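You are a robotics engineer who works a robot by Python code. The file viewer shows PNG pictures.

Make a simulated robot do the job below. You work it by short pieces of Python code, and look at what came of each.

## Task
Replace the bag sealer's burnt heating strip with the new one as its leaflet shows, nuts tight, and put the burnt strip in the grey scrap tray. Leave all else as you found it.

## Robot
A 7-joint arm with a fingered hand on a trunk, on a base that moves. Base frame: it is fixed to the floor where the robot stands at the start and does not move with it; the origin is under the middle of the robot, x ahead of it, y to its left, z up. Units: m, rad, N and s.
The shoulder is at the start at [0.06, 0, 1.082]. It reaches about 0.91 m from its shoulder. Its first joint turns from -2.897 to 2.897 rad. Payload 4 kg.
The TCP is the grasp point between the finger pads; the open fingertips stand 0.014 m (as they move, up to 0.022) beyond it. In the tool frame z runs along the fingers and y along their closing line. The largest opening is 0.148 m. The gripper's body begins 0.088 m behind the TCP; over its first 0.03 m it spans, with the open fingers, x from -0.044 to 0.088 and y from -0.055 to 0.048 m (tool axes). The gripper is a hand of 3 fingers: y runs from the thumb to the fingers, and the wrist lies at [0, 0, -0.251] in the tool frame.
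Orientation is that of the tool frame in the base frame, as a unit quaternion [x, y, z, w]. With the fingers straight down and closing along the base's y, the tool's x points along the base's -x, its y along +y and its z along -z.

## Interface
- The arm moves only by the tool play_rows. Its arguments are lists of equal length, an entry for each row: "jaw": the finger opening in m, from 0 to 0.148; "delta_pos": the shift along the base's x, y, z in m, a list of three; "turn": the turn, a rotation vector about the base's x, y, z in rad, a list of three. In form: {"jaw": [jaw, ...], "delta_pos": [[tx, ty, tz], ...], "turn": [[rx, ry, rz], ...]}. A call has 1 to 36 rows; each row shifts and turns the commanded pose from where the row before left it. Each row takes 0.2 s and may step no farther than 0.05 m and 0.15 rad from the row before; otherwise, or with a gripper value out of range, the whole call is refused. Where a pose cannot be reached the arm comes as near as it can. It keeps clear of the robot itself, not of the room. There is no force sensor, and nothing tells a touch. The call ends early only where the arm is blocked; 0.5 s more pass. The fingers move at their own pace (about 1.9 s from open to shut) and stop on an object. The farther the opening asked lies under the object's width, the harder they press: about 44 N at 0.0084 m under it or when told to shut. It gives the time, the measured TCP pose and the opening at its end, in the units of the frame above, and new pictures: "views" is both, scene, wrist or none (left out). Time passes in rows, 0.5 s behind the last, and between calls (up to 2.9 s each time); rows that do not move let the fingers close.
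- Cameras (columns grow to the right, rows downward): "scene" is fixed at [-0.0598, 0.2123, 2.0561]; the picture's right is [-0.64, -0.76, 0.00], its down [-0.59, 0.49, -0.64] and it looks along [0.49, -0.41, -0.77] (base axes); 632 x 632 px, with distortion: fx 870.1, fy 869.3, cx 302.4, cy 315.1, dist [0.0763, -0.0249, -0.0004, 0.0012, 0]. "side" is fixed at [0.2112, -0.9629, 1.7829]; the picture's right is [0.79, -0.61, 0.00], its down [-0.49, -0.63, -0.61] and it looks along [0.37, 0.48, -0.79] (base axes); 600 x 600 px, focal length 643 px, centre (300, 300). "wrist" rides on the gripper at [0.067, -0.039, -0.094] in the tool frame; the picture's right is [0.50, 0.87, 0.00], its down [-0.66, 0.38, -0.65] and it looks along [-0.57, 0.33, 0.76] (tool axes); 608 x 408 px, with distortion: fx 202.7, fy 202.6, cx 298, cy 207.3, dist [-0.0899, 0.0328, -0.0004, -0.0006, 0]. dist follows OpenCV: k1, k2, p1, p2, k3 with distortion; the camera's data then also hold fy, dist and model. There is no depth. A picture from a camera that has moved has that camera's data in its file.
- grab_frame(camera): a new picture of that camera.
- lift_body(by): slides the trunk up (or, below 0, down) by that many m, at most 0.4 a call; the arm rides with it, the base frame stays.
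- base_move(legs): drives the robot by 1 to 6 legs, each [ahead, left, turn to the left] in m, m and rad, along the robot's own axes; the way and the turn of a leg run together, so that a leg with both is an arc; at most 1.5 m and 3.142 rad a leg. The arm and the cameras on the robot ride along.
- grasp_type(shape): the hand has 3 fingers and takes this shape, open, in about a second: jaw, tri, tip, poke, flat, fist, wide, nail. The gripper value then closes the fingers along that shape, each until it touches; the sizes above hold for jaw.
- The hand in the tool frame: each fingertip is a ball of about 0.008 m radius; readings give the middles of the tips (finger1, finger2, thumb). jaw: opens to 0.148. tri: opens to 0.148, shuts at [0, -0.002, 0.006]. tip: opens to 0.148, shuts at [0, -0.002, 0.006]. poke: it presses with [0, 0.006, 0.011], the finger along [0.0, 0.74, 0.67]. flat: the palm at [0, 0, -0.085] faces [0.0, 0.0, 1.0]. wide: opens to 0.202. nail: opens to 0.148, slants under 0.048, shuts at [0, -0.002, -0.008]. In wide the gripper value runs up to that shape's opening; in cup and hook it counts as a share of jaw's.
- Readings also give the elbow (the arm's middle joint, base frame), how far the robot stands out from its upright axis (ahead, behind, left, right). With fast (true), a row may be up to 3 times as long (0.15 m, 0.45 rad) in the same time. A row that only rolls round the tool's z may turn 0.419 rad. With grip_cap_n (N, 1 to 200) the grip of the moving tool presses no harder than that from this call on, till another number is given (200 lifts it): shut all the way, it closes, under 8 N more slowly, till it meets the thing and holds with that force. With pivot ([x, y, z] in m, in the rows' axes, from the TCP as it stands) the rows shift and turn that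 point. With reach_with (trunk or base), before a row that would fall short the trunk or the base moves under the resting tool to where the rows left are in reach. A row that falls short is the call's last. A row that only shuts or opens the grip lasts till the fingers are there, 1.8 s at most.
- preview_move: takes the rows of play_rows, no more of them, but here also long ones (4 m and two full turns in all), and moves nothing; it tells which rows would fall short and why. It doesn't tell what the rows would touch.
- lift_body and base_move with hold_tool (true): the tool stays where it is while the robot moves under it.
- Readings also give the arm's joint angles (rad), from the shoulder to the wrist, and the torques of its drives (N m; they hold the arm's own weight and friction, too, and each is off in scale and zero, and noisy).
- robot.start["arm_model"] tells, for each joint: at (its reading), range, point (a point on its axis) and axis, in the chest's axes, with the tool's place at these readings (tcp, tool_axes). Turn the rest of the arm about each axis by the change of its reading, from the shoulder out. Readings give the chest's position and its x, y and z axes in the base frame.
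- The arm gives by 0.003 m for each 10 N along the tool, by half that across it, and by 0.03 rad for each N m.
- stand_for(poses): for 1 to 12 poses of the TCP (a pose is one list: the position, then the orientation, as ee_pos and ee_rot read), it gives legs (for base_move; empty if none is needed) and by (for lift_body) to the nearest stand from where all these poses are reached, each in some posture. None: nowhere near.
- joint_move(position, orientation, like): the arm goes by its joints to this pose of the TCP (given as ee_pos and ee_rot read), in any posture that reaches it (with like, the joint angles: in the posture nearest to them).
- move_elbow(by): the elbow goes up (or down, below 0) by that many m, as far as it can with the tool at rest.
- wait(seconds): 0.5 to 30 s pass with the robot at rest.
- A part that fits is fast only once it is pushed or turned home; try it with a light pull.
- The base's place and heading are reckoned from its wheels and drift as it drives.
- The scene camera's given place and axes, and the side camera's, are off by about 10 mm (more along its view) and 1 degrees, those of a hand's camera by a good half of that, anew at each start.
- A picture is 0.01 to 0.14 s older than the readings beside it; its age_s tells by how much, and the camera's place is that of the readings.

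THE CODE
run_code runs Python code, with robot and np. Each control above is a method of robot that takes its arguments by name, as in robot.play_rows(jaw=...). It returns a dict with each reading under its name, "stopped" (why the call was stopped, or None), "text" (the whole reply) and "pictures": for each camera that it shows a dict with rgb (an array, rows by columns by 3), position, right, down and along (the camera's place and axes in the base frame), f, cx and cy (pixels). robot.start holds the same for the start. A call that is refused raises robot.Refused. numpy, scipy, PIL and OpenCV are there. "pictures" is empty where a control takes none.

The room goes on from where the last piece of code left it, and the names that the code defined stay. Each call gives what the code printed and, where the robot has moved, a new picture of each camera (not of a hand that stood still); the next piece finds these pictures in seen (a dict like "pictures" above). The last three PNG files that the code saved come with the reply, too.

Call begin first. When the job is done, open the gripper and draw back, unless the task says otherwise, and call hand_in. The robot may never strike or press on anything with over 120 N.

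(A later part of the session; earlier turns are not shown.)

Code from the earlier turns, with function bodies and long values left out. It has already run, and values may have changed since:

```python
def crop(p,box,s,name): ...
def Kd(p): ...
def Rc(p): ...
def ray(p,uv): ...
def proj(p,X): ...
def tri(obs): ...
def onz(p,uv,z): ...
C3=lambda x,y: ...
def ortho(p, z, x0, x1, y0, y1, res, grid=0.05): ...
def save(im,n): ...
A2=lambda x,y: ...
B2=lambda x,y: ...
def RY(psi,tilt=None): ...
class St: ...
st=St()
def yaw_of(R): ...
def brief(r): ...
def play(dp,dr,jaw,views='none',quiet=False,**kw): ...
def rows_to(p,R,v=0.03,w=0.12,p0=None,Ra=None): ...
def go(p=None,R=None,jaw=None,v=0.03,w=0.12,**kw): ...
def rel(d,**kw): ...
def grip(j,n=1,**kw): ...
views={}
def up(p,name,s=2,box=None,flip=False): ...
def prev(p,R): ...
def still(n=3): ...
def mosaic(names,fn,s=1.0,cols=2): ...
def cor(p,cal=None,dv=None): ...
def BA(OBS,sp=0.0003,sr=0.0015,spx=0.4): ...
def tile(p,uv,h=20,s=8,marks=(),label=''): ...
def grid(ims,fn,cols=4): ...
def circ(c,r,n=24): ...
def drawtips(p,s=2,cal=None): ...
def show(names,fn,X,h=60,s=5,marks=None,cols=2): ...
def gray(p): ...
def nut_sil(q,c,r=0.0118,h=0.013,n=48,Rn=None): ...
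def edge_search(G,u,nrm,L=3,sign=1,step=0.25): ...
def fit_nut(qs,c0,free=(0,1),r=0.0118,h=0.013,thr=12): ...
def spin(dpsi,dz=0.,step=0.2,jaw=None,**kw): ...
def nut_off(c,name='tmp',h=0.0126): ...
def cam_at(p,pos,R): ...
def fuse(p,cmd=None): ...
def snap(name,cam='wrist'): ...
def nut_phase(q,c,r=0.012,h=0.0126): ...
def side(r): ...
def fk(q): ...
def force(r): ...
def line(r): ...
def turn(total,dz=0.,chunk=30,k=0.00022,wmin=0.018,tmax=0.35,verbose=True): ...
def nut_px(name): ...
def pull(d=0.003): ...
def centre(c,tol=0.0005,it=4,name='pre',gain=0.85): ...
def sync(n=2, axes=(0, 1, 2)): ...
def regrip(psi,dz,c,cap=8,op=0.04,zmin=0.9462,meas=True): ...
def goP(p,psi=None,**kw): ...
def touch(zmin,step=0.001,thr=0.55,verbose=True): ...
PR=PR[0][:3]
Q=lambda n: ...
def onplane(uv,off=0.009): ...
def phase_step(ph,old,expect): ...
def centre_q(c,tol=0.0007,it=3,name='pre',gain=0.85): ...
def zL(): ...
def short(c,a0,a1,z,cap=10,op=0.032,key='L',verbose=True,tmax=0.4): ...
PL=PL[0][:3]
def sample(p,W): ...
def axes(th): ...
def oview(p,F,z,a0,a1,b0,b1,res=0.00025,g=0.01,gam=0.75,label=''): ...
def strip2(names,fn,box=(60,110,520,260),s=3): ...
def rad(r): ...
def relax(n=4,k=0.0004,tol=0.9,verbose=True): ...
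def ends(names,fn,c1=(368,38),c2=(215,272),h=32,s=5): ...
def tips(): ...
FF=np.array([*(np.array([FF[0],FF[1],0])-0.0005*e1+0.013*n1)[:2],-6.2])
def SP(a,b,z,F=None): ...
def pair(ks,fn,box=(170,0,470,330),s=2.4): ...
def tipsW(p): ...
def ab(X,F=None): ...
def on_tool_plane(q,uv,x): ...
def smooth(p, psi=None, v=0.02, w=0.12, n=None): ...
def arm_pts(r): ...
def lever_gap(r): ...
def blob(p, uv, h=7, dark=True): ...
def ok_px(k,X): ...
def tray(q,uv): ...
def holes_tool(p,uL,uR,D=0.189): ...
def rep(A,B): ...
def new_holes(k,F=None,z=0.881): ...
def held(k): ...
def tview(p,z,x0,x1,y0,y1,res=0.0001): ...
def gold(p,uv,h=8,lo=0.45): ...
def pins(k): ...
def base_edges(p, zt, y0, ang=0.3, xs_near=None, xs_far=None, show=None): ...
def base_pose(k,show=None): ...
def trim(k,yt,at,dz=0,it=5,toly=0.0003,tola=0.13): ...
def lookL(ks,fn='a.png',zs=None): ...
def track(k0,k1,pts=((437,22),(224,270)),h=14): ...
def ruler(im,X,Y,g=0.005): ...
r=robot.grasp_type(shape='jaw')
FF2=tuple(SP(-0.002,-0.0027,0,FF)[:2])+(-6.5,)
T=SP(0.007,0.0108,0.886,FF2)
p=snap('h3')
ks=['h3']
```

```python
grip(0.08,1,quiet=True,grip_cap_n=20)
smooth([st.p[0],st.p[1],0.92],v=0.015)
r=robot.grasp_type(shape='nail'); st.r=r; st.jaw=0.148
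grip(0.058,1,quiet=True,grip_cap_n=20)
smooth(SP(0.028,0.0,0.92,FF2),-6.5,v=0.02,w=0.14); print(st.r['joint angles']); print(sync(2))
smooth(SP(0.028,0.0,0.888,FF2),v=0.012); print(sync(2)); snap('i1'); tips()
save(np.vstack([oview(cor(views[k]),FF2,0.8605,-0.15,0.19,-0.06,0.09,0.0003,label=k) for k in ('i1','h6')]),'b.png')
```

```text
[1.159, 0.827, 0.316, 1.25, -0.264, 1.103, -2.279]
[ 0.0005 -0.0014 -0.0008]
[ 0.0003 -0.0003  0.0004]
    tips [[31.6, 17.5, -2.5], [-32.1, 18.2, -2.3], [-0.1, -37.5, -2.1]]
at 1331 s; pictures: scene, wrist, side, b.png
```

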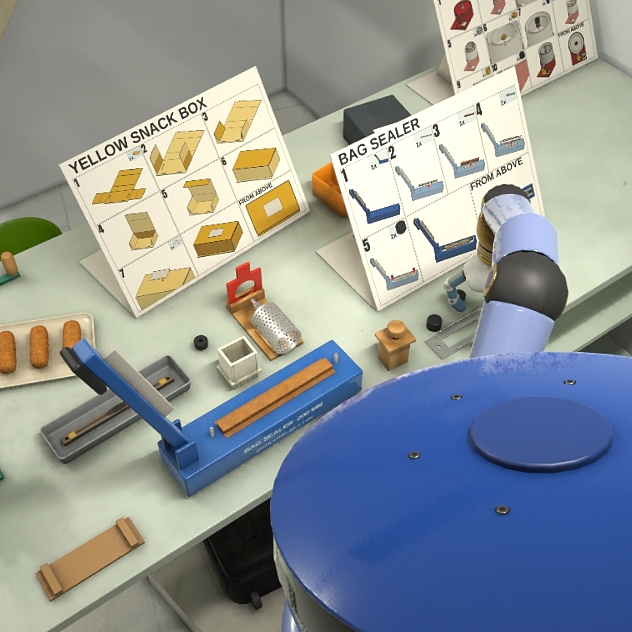

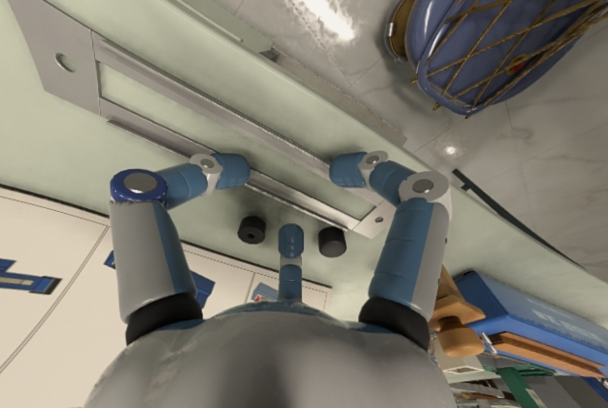

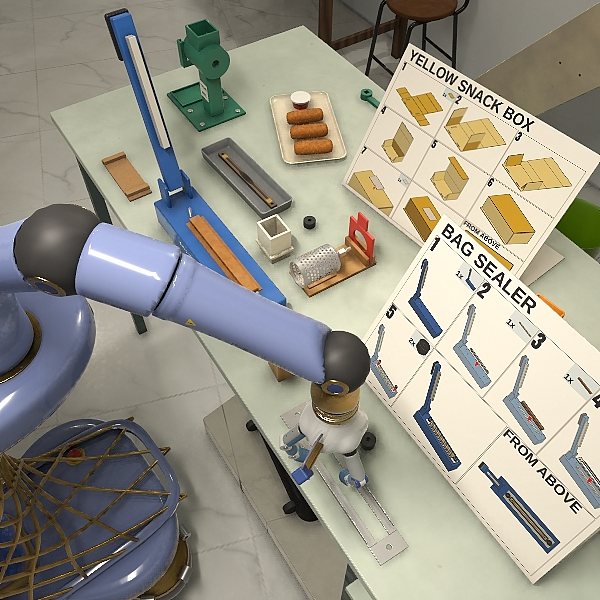

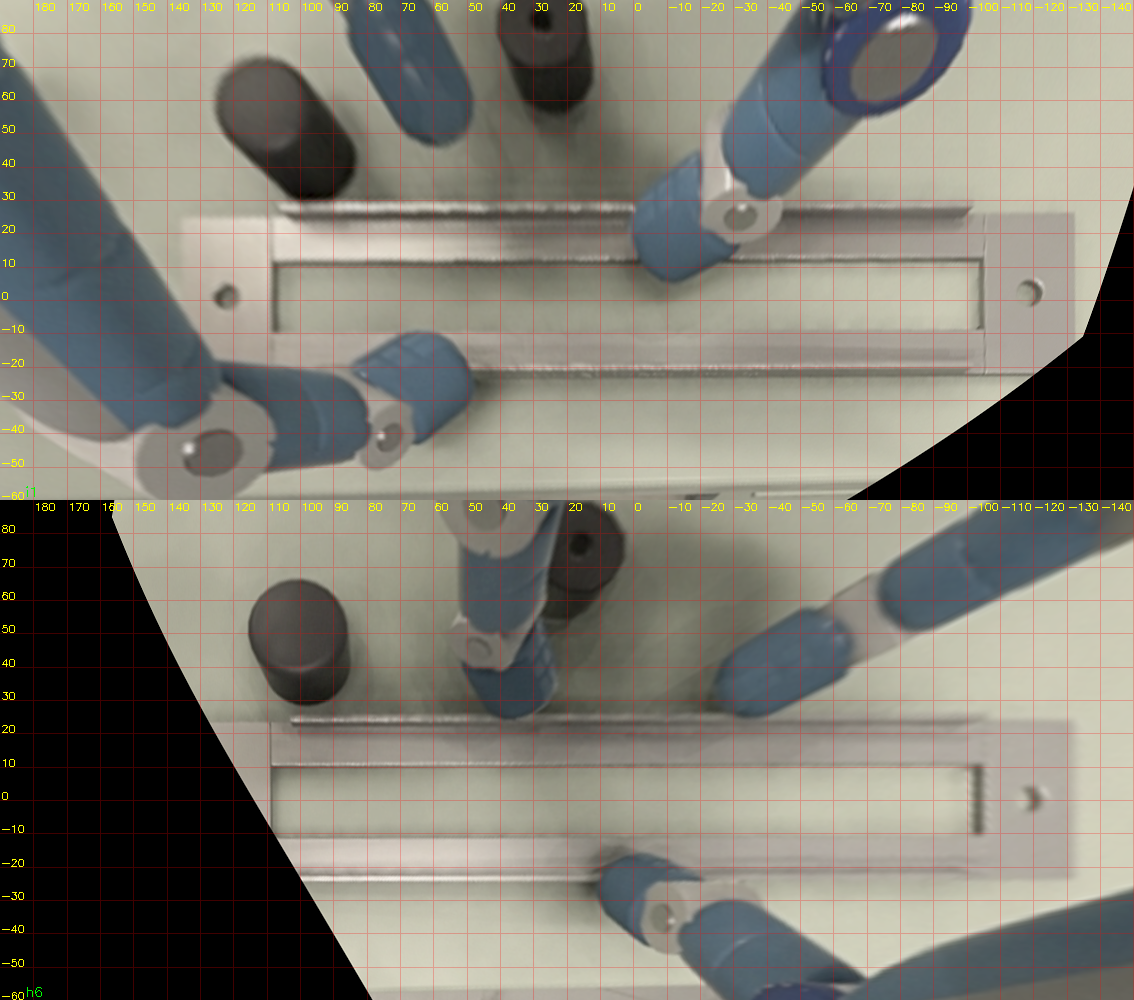

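```python
grip(0.058,1,quiet=True,grip_cap_n=6)
T=SP(0.028,0.001,0.878,FF2); go(T,v=0.004,quiet=True); print(sync(2)); go(T,quiet=True)
rel([0,0,-0.006],v=0.003,quiet=True); line(st.r)
print(touch(0.862,step=0.001,thr=0.45)); tips(); p=snap('i2'); print((ab(tipsW(p),FF2)*1000).round(1))
grip(0.0535,1,quiet=True,grip_cap_n=6); still(2); line(st.r); tips()
print(touch(st.p[2]-0.005,step=0.001,thr=0.45)); tips(); p=snap('i3'); print((ab(tipsW(p),FF2)*1000).round(1))
grip(0.046,1,quiet=True,grip_cap_n=6); line(st.r); tips()
for i in range(2):
    still(4); line(st.r); tips()
p=snap('i4'); print((ab(tipsW(p),FF2)*1000).round(1))
save(np.vstack([oview(cor(views[k]),FF2,0.8605,-0.15,0.15,-0.045,0.045,0.00025,label=k) for k in ('i2','i3','i4')]),'b.png')
```

```text
[-0.0009  0.0006  0.0006]
psi -6 cmd [ 0.5023 -0.6732  0.872 ] err [1.  0.1 0.4] w 0.0577 tipz [-0.0025, -0.0023, -0.0021] F [-0.08  0.35 -0.  ] t2,t4 -12.8 -4.23
psi -6 cmd [ 0.5023 -0.6732  0.871 ] err [ 0.3 -1.4 -1.3] w 0.0577 tipz [-0.0025, -0.0023, -0.0021] F [-0.03  0.3  -0.  ] t2,t4 -12.72 -4.32
psi -6 cmd [ 0.5023 -0.6732  0.87  ] err [ 0.3 -1.4 -0.2] w 0.0577 tipz [-0.0025, -0.0023, -0.0021] F [0.   0.17 0.01] t2,t4 -12.82 -4.14
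psi -6 cmd [ 0.5023 -0.6732  0.869 ] err [ 0.4 -0.1  0.1] w 0.0577 tipz [-0.0025, -0.0023, -0.0021] F [-0.36  0.41  0.03] t2,t4 -12.61 -4.04
psi -6 cmd [ 0.5023 -0.6732  0.868 ] err [ 0.7 -0.5 -0.1] w 0.0575 tipz [-0.0025, -0.0023, -0.0021] F [-0.4   0.32  0.01] t2,t4 -12.78 -3.97
psi -6 cmd [ 0.5023 -0.6732  0.867 ] err [ 0.7 -0.6  0.7] w 0.0582 tipz [-0.0025, -0.0023, -0.0021] F [-0.23  0.11  0.02] t2,t4 -12.67 -4.18
psi -6 cmd [ 0.5023 -0.6732  0.866 ] err [ 0.8 -0.5  1.4] w 0.0581 tipz [-0.0016, -0.0023, -0.0021] F [-0.37  0.61 -0.03] t2,t4 -11.41 -3.94
psi -6 cmd [ 0.5023 -0.6732  0.865 ] err [ 0.2 -0.7  1. ] w 0.058 tipz [-0.0016, -0.0023, -0.0021] F [-0.13  0.85  0.03] t2,t4 -10.4 -3.32
True
    tips [[32.2, 17.5, -1.6], [-32.1, 18.2, -2.3], [-0.1, -37.5, -2.1]]
[[ 45.5 -30.7 867.5]
 [ 46.3  33.6 868.1]
 [ -9.5   1.7 868.2]]
psi -6 cmd [ 0.5023 -0.6732  0.865 ] err [ 1.  -0.9  0.1] w 0.0528 tipz [-0.0056, -0.0063, -0.0066] F [-0.08 -0.19 -0.  ] t2,t4 -13.04 -4.15
    tips [[31.0, 17.9, -5.6], [-30.5, 18.6, -6.3], [-1.2, -34.7, -6.6]]
psi -6 cmd [ 0.5023 -0.6732  0.864 ] err [ 1.1 -0.7  1.2] w 0.0532 tipz [-0.0048, -0.0049, -0.0066] F [-0.09  0.4   0.01] t2,t4 -12.83 -4.02
psi -6 cmd [ 0.5023 -0.6732  0.863 ] err [ 1.2 -0.5  1.7] w 0.0535 tipz [-0.0048, -0.0049, -0.0066] F [ 0.16  0.64 -0.02] t2,t4 -11.94 -4.05
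psi -6 cmd [ 0.5023 -0.6732  0.862 ] err [ 1.3 -0.4  2.6] w 0.0535 tipz [-0.0054, -0.0039, -0.0066] F [ 0.43  0.58 -0.03] t2,t4 -11.67 -3.68
psi -6 cmd [ 0.5023 -0.6732  0.861 ] err [ 0.1 -0.   2.9] w 0.0536 tipz [-0.0054, -0.0039, -0.0066] F [ 0.34  0.71 -0.02] t2,t4 -10.58 -3.52
True
    tips [[30.1, 16.5, -5.4], [-29.6, 16.9, -3.9], [-1.2, -34.7, -6.6]]
[[ 44.8 -29.  868.1]
 [ 45.4  30.7 866.6]
 [ -6.3   2.4 869.4]]
psi -6 cmd [ 0.5023 -0.6732  0.861 ] err [ 1.9 -0.1  2.3] w 0.0521 tipz [-0.0052, -0.0057, -0.0073] F [0.32 1.93 0.01] t2,t4 -11.33 -3.55
    tips [[30.0, 15.4, -5.2], [-29.6, 14.8, -5.7], [-0.1, -28.5, -7.3]]
psi -6 cmd [ 0.5023 -0.6732  0.861 ] err [ 1.9 -0.1  2.3] w 0.0521 tipz [-0.0052, -0.0057, -0.0073] F [0.25 1.92 0.01] t2,t4 -11.32 -3.77
    tips [[30.0, 15.4, -5.2], [-29.6, 14.8, -5.7], [-0.1, -28.5, -7.3]]
psi -6 cmd [ 0.5023 -0.6732  0.861 ] err [ 1.9 -0.1  2.3] w 0.0521 tipz [-0.0052, -0.0057, -0.0073] F [ 0.25  1.92 -0.01] t2,t4 -11.39 -3.56
    tips [[30.0, 15.4, -5.2], [-29.6, 14.8, -5.7], [-0.1, -28.5, -7.3]]
[[ 43.9 -28.1 867.8]
 [ 43.4  31.5 868.1]
 [  0.1   2.1 869.9]]
at 1348 s; pictures: scene, wrist, side, b.png
```

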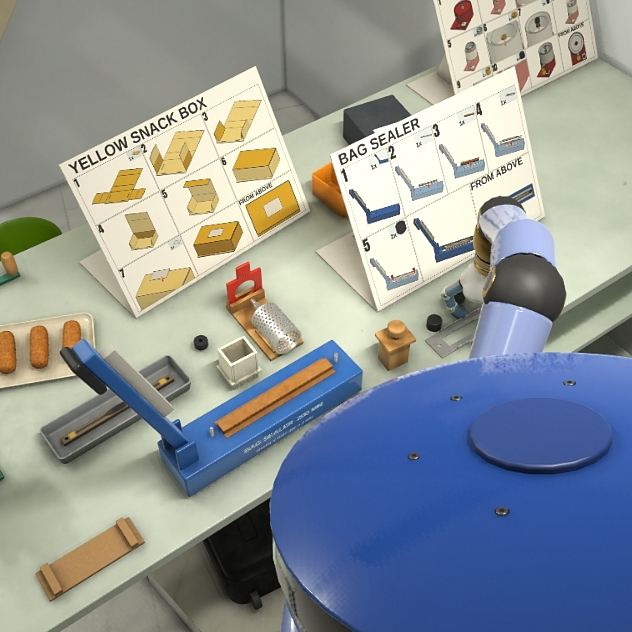

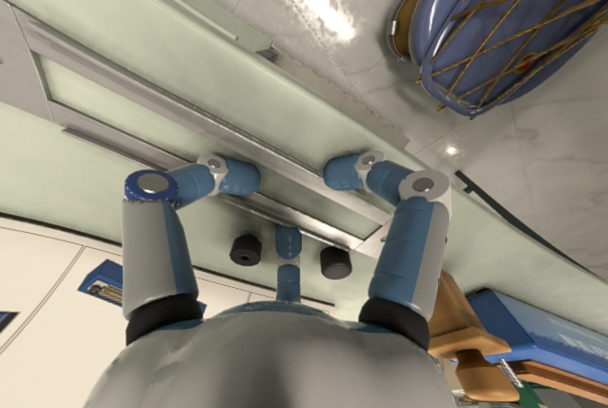

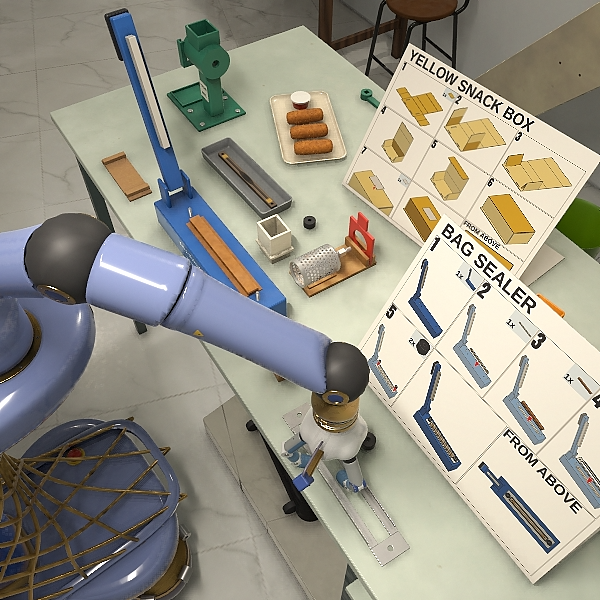

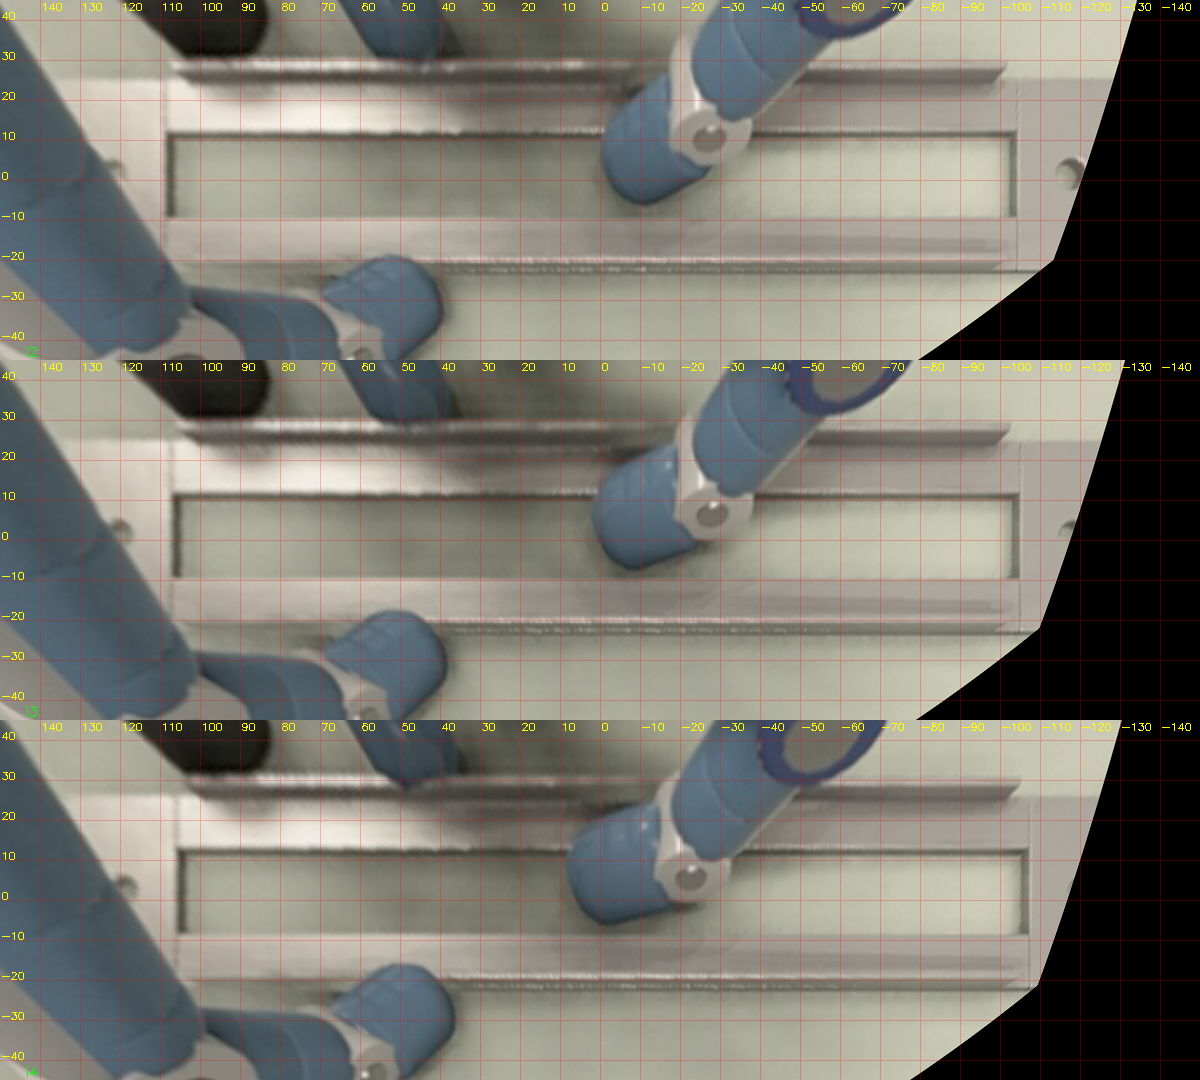

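```python
ks=['i4']
for i,dz in enumerate((0.003,0.003,0.003)):
    rel([0,0,dz],v=0.002,quiet=True); line(st.r); tips(); snap('i%d'%(5+i)); ks.append('i%d'%(5+i))
save(np.vstack([oview(cor(views[k]),FF2,0.8605,-0.15,0.15,-0.03,0.045,0.00025,label=k) for k in ks]),'b.png')
```

```text
psi -6 cmd [ 0.5023 -0.6732  0.864 ] err [ 0.5 -0.8 -0.9] w 0.0522 tipz [-0.0052, -0.0045, -0.0073] F [ 0.25  0.89 -0.  ] t2,t4 -12.68 -4.05
    tips [[30.0, 15.4, -5.2], [-30.2, 14.8, -4.5], [-0.1, -28.5, -7.3]]
psi -6 cmd [ 0.5023 -0.6732  0.867 ] err [ 0.4 -1.9 -0.5] w 0.052 tipz [-0.0049, -0.0057, -0.0073] F [0.01 0.44 0.03] t2,t4 -13.27 -4.19
    tips [[28.6, 14.9, -4.9], [-28.8, 15.0, -5.7], [-0.1, -28.5, -7.3]]
psi -6 cmd [ 0.5023 -0.6732  0.87  ] err [ 1.3 -0.7 -0.2] w 0.0519 tipz [-0.005, -0.0048, -0.0073] F [-0.01 -0.06 -0.02] t2,t4 -13.33 -4.51
    tips [[28.5, 14.2, -5.0], [-28.9, 14.1, -4.8], [-0.1, -28.5, -7.3]]
at 1352 s; pictures: scene, wrist, side, b.png
```

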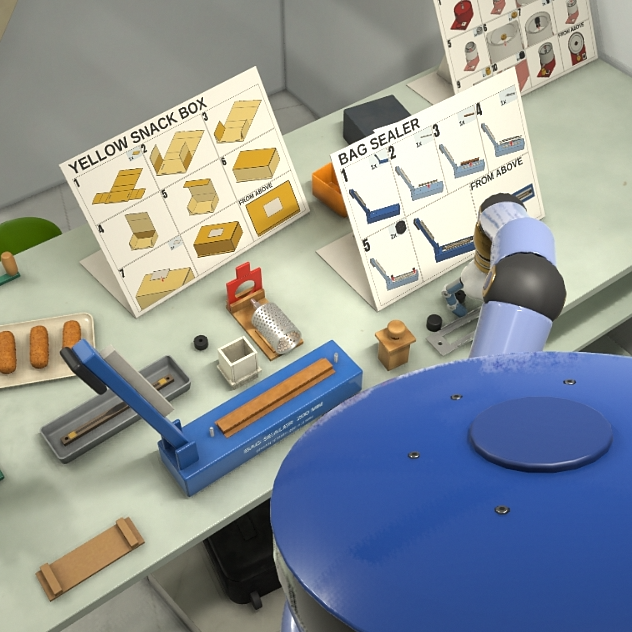

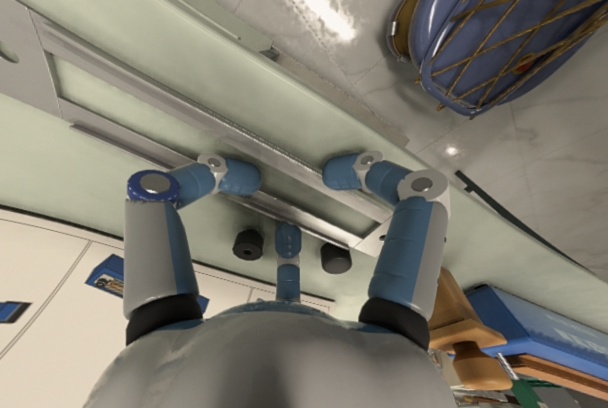

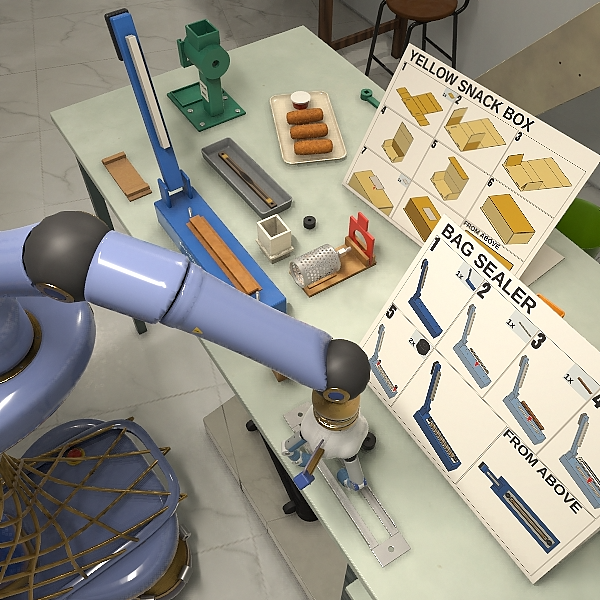

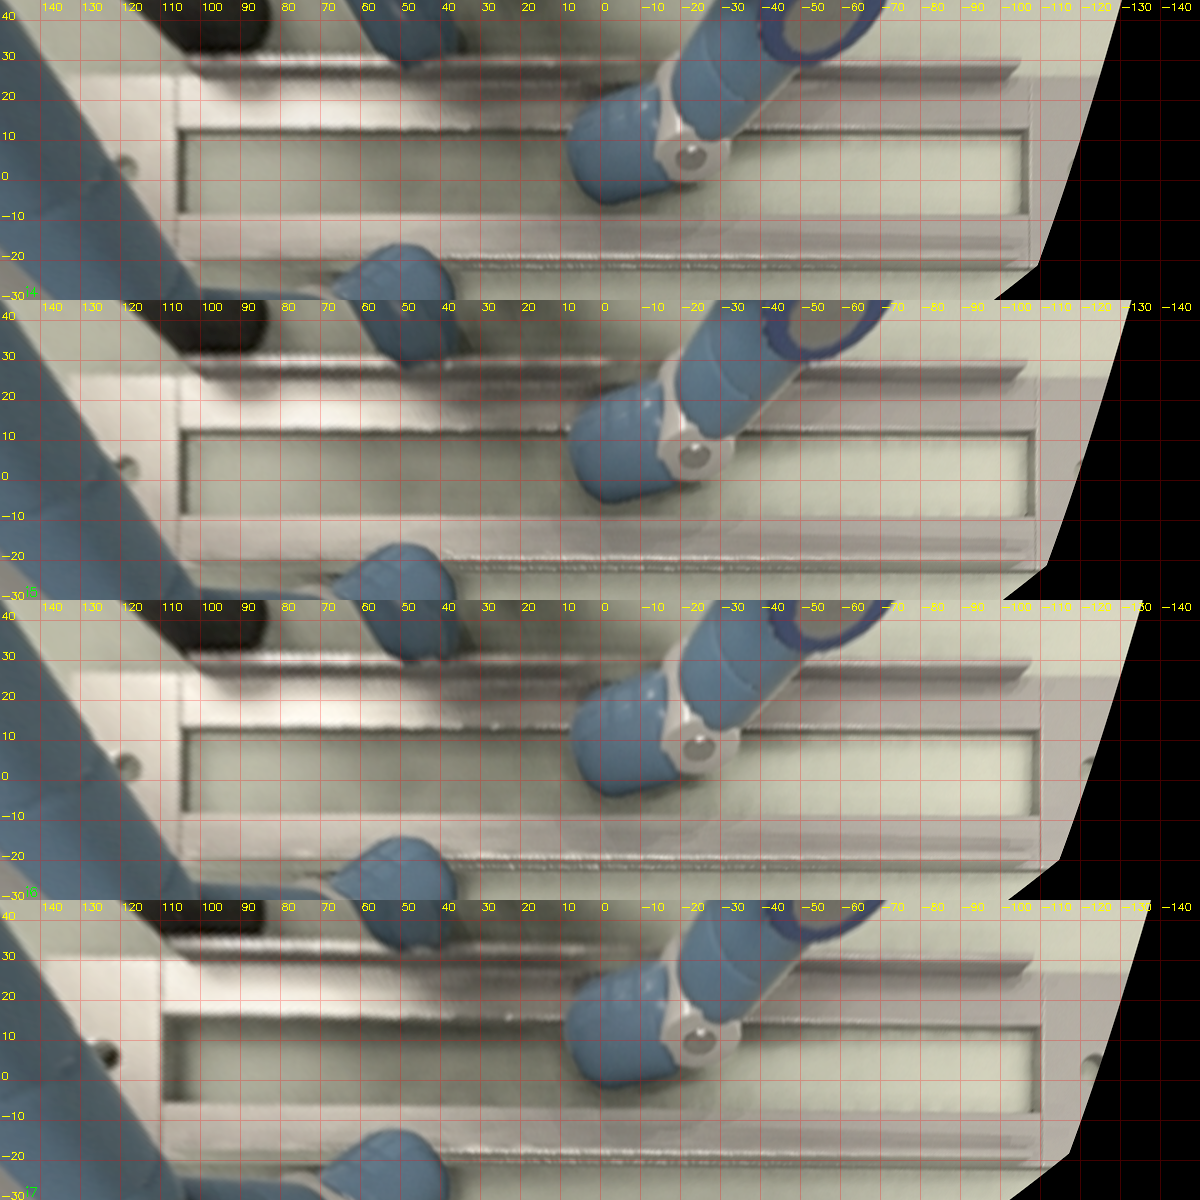

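```python
ks=['i7']
for i,dz in enumerate((0.006,0.006)):
    rel([0,0,dz],v=0.002,quiet=True); line(st.r); tips(); snap('i%d'%(8+i)); ks.append('i%d'%(8+i))
still(10); tips(); snap('i10'); ks.append('i10')
grid([tile(views[k],(345,215),60,3,label=k) for k in ks],'a.png',4)
save(np.vstack([oview(cor(views[k]),FF2,0.8605,-0.15,0.17,-0.03,0.055,0.0003,label=k) for k in ks]),'b.png')
```

```text
psi -6 cmd [ 0.5023 -0.6732  0.876 ] err [-0.5 -0.4 -0. ] w 0.0519 tipz [-0.005, -0.0048, -0.0073] F [ 0.07 -0.04  0.01] t2,t4 -13.16 -4.2
    tips [[28.5, 14.2, -5.0], [-28.9, 14.1, -4.8], [-0.1, -28.5, -7.3]]
psi -6 cmd [ 0.5023 -0.6732  0.882 ] err [-0.1  1.1 -0. ] w 0.0519 tipz [-0.005, -0.0048, -0.0073] F [ 0.15 -0.12 -0.03] t2,t4 -13.24 -4.6
    tips [[28.5, 14.2, -5.0], [-28.9, 14.1, -4.8], [-0.1, -28.5, -7.3]]
    tips [[28.5, 14.2, -5.0], [-28.9, 14.1, -4.8], [-0.1, -28.5, -7.3]]
at 1356 s; pictures: scene, wrist, side, a.png, b.png
```

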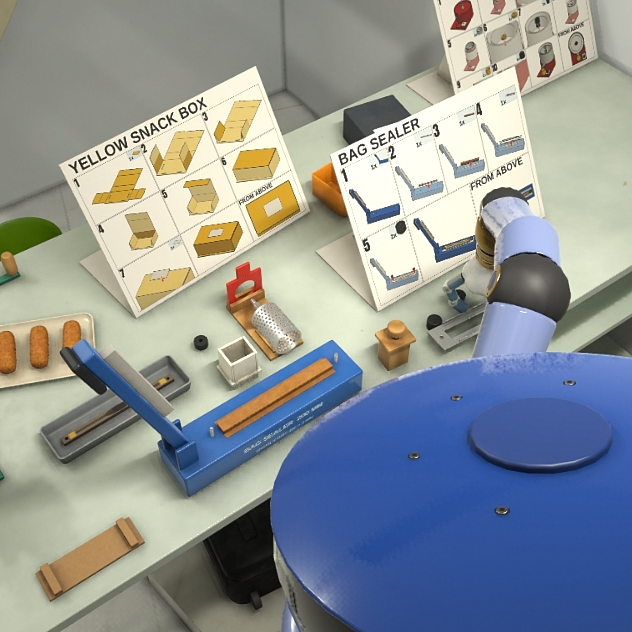

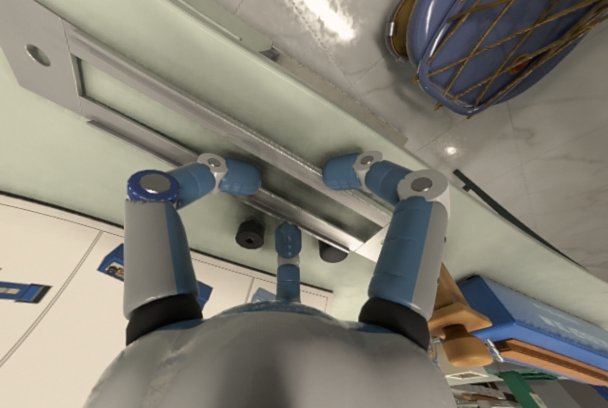

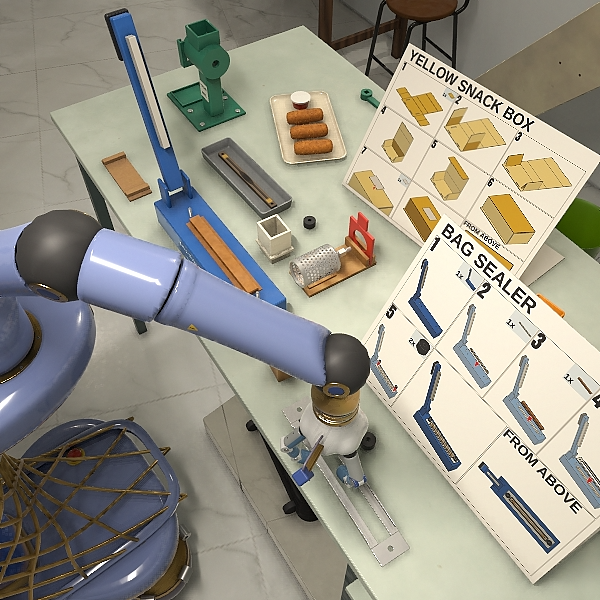

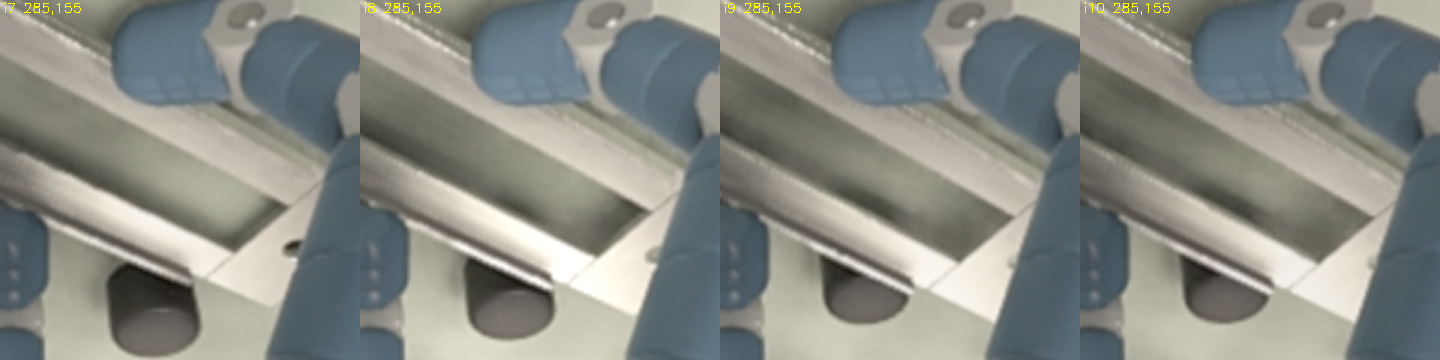

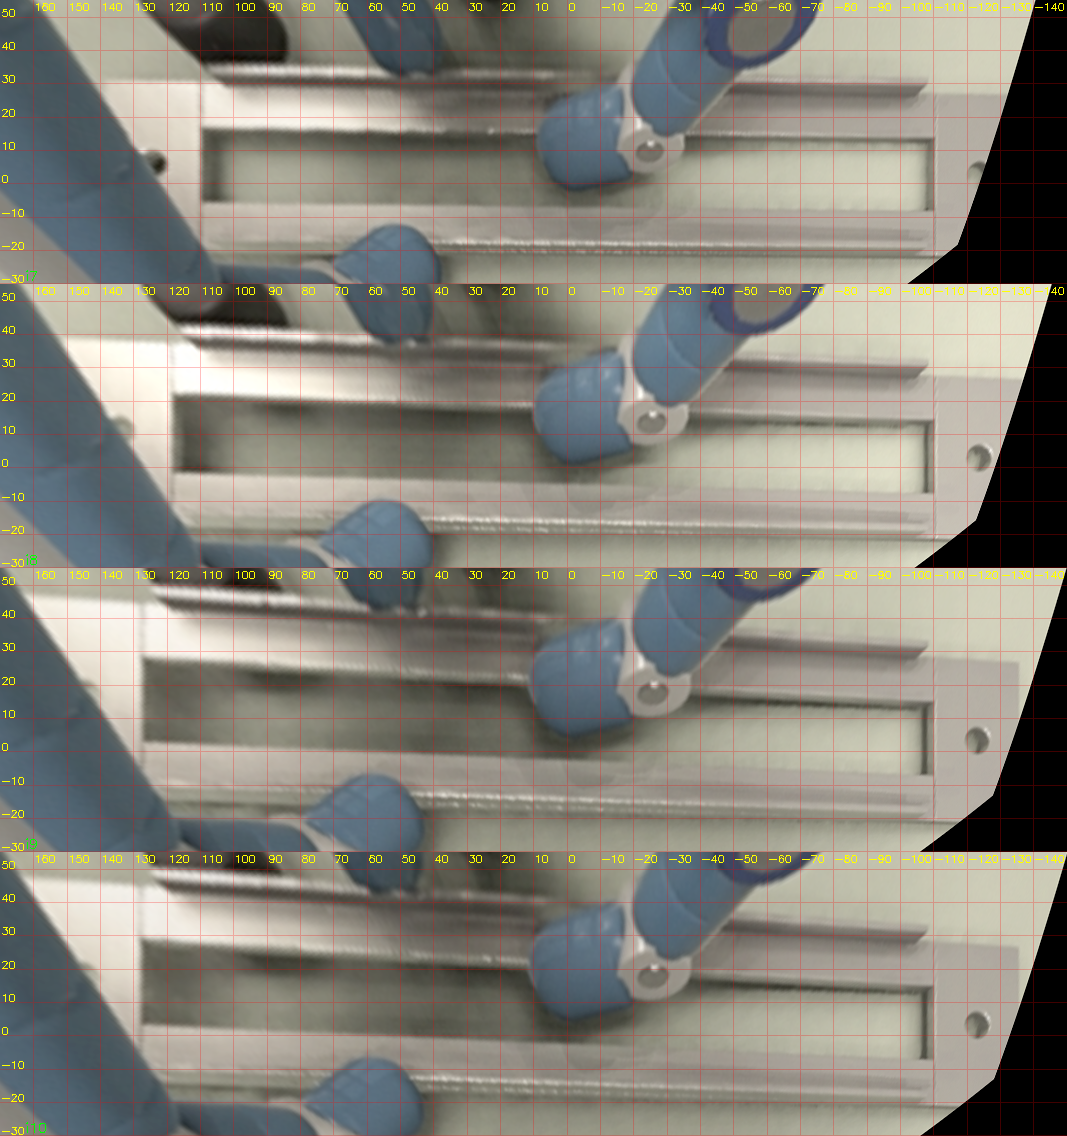

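```python
e_,n_=axes(FF2[2])
rel([0,0,-0.012],v=0.003,quiet=True); line(st.r)
rel(-0.036*e_-0.002*n_,v=0.003,quiet=True); line(st.r); tips(); snap('i11')
rel([0,0,-0.0035],v=0.002,quiet=True); line(st.r); snap('i12')
PK=st.p.copy()
grip(0.058,1,quiet=True); still(2); line(st.r); tips(); snap('i13')
rel([0,0,0.012],v=0.004,quiet=True); snap('i14')
smooth([st.p[0],st.p[1],0.93],v=0.015)
r=robot.grasp_type(shape='jaw'); st.r=r; st.jaw=0.148
grip(0.042,1,quiet=True,grip_cap_n=8)
save(np.vstack([oview(cor(views[k]),FF2,0.8605,-0.18,0.17,-0.03,0.085,0.0003,label=k) for k in ('i11','i14')]),'b.png')
print(PR,PL); 
for k in ('parkR','parkL','liftR','liftL'): print(k,views[k]['ee_pos'],yaw_of(views[k]['ee_R']),views[k]['tips'])
```

```text
psi -6 cmd [ 0.5023 -0.6732  0.87  ] err [ 1.1 -1.1 -0.8] w 0.0519 tipz [-0.005, -0.0048, -0.0073] F [-0.03  0.3   0.02] t2,t4 -13.38 -4.17
psi -6 cmd [ 0.4962 -0.7087  0.87  ] err [ 1.1 -0.  -1.5] w 0.0519 tipz [-0.005, -0.0048, -0.0073] F [0.07 0.58 0.04] t2,t4 -13.91 -4.32
    tips [[28.5, 14.2, -5.0], [-28.9, 14.1, -4.8], [-0.1, -28.5, -7.3]]
psi -6 cmd [ 0.4962 -0.7087  0.8665] err [-0.2 -0.4 -0.5] w 0.0519 tipz [-0.005, -0.0048, -0.0073] F [ 0.06  0.37 -0.01] t2,t4 -13.81 -4.42
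psi -6 cmd [ 0.4962 -0.7087  0.8665] err [ 0.3  0.7 -0.1] w 0.0564 tipz [-0.0024, -0.0015, -0.0017] F [ 0.02 -0.76 -0.02] t2,t4 -12.16 -3.66
    tips [[31.4, 17.9, -2.4], [-32.2, 18.9, -1.5], [0.1, -37.5, -1.7]]
[ 0.5661 -0.6843  0.8775] [ 0.7845 -0.2663  0.8775]
parkR [ 0.5648 -0.6846  0.8995] -30.042555054595624 [[0.0246, 0.0136, 0.0062], [-0.0238, 0.0139, 0.0068], [-0.0004, -0.0276, 0.0058]]
parkL [ 0.7849 -0.2656  0.8997] -30.171551220059868 [[0.0227, 0.0125, 0.0048], [-0.0229, 0.0135, 0.0063], [0.0, -0.0273, 0.0063]]
liftR [ 0.5729 -0.3929  0.9717] 24.909156207053154 [[0.0143, 0.0084, 0.0058], [-0.0144, 0.0089, 0.0061], [0.0004, -0.0167, 0.0049]]
liftL [ 0.5913 -0.153   0.9724] 7.9808009091151995 [[0.0155, 0.0084, 0.0057], [-0.0169, 0.0087, 0.0068], [0.0005, -0.0182, 0.0052]]
at 1369 s; pictures: scene, wrist, side, b.png
```

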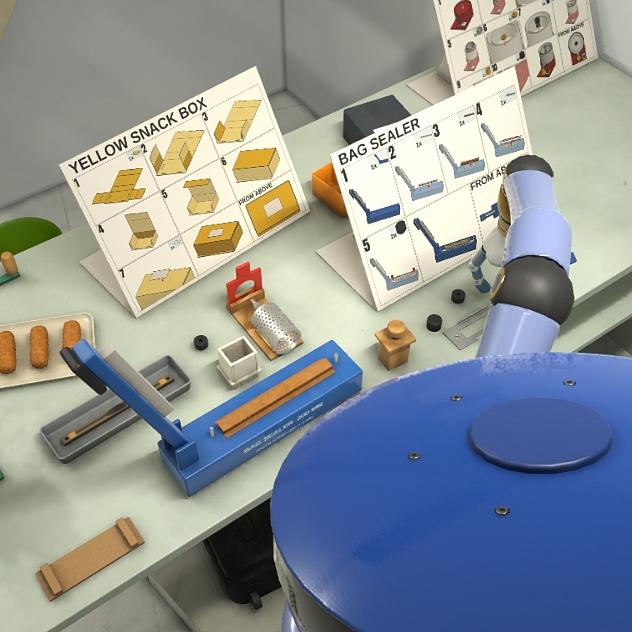

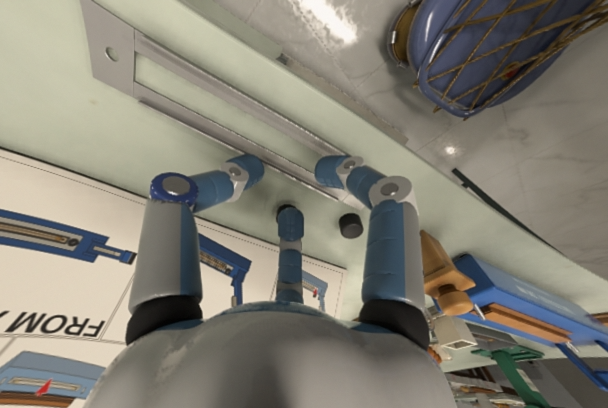

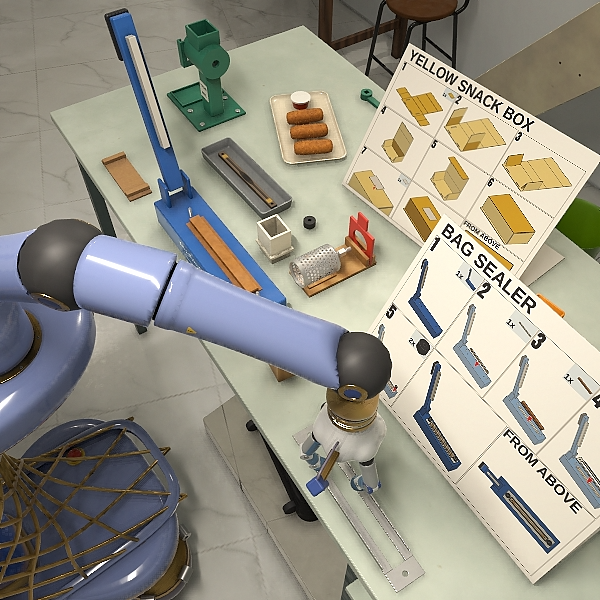

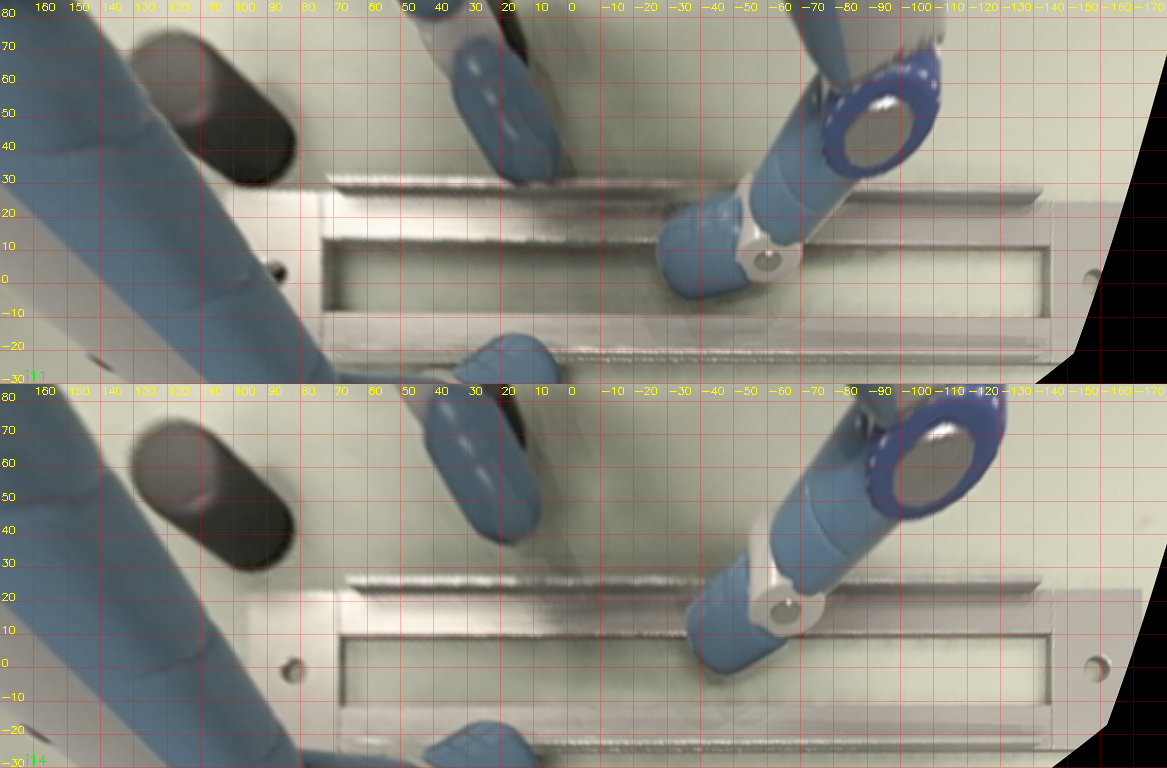

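```python
c=np.array([0.5675,-0.686,0.8765])
smooth([c[0],c[1],0.925],-8,v=0.02); print(sync(2))
smooth([c[0],c[1],0.900],v=0.01); print(sync(2)); q=cor(snap('pk1'))
x,m,n=fit_nut([q],c,r=0.012,h=0.0126); print(x,m,n)
q2=cor(views['h1']); x2,m2,n2=fit_nut([q,q2],x[:3],free=(0,1,2),r=0.012,h=0.0126); print(x2,m2,n2)
grid([tile(views['pk1'],proj(q,x[:3])[0],40,6,proj(q,circ(x[:3],0.012,24))),tile(views['h1'],proj(q2,x2[:3])[0],40,6,proj(q2,circ(x2[:3],0.012,24)))],'a.png',2)
```

```text
[-0.0011  0.0008 -0.0003]
[ 0.002  -0.0008  0.0003]
[ 0.5664 -0.685   0.8765  0.012   0.0126] 0.09776037798338905 50
[ 0.5662 -0.6851  0.8766  0.012   0.0126] 0.3329285836480739 100
at 1373 s; pictures: scene, wrist, side, a.png
```

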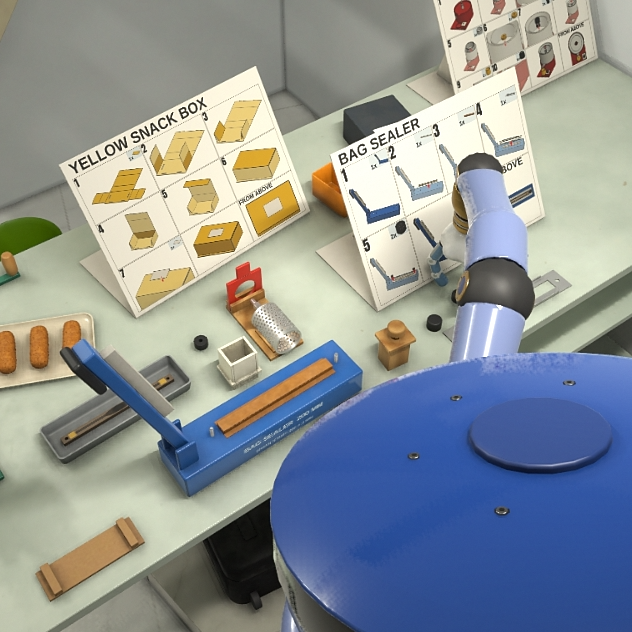

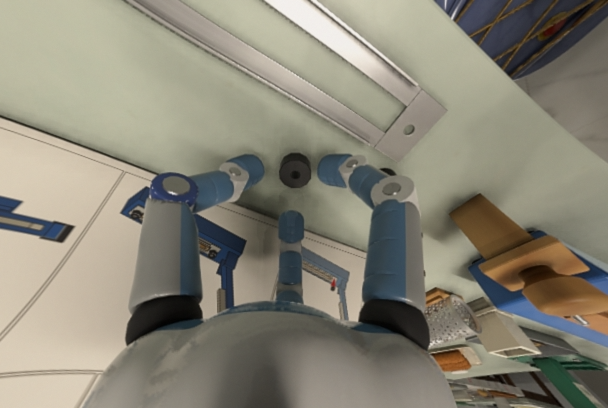

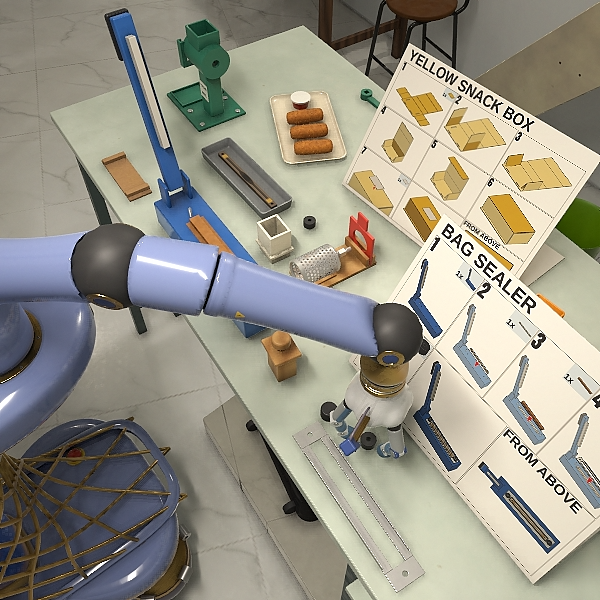

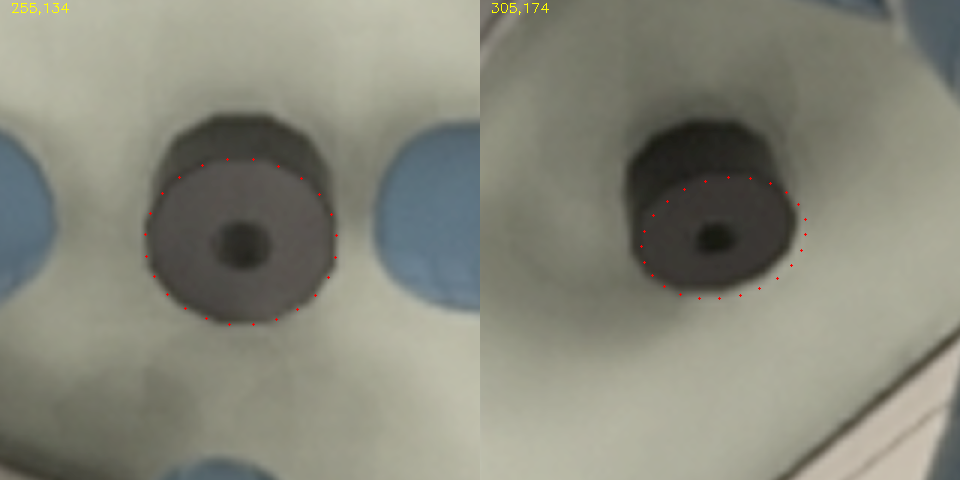

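```python
c=x[:3].copy()
centre(c,tol=0.0012,it=3)
go([st.p[0],st.p[1],c[2]+0.003],v=0.006,quiet=True); centre(c)
grip(0.0,1,quiet=True,grip_cap_n=8); still(2); line(st.r); tips(); zg=st.p[2]; print(nut_px('pk2'))
rel([0,0,0.004],v=0.002,quiet=True); print(nut_px('pk3')); 
smooth(st.p+[0,0,0.012],v=0.006); print(nut_px('pk4')); line(st.r)
NP=SP(0.116,-0.001,0,FF2); print(NP)
smooth([0.512,-0.66,0.897],v=0.015)
smooth([NP[0],NP[1],0.897],v=0.012); print(nut_px('pk5')); line(st.r)
up(views['pk5'],'a.png'); d=snap('cD','side'); crop(d,(230,310,390,470),6,'b.png')
```

```text
centred: off [0.11 1.07] nut [ 0.5666 -0.6841  0.8765] cmd [ 0.5672 -0.685   0.9003]
  centred: off [0.58 0.18] nut [ 0.566  -0.6842  0.8765] cmd [ 0.5668 -0.6845  0.8795]
psi -8 cmd [ 0.5668 -0.6845  0.8795] err [-1.9  0.5 -0.3] w 0.0205 tipz [0.0053, 0.0041, 0.0062] F [0.16 0.11 0.01] t2,t4 -13.89 -4.53
    tips [[15.0, 8.7, 5.3], [-15.0, 9.1, 4.1], [0.0, -17.3, 6.2]]
(array([290.4339, 193.7443]), array([1.3942, 1.2679]), 38)
(array([290.4784, 193.7479]), array([1.3813, 1.2957]), 39)
(array([290.4541, 193.8845]), array([1.4922, 1.3382]), 38)
psi -8 cmd [ 0.5668 -0.6845  0.8955] err [-0.5  0.5  0.2] w 0.0205 tipz [0.0053, 0.0041, 0.0062] F [ 0.23 -0.1  -0.03] t2,t4 -13.61 -4.74
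[ 0.5102 -0.5855  0.    ]
(array([291.4706, 193.2383]), array([0.6534, 1.6702]), 37)
psi -8 cmd [ 0.5102 -0.5855  0.897 ] err [-0.3  0.2 -0.3] w 0.0206 tipz [0.0063, 0.0041, 0.0057] F [ 0.25 -0.19  0.  ] t2,t4 -10.72 -4.29
at 1385 s; pictures: scene, wrist, side, a.png, b.png
```

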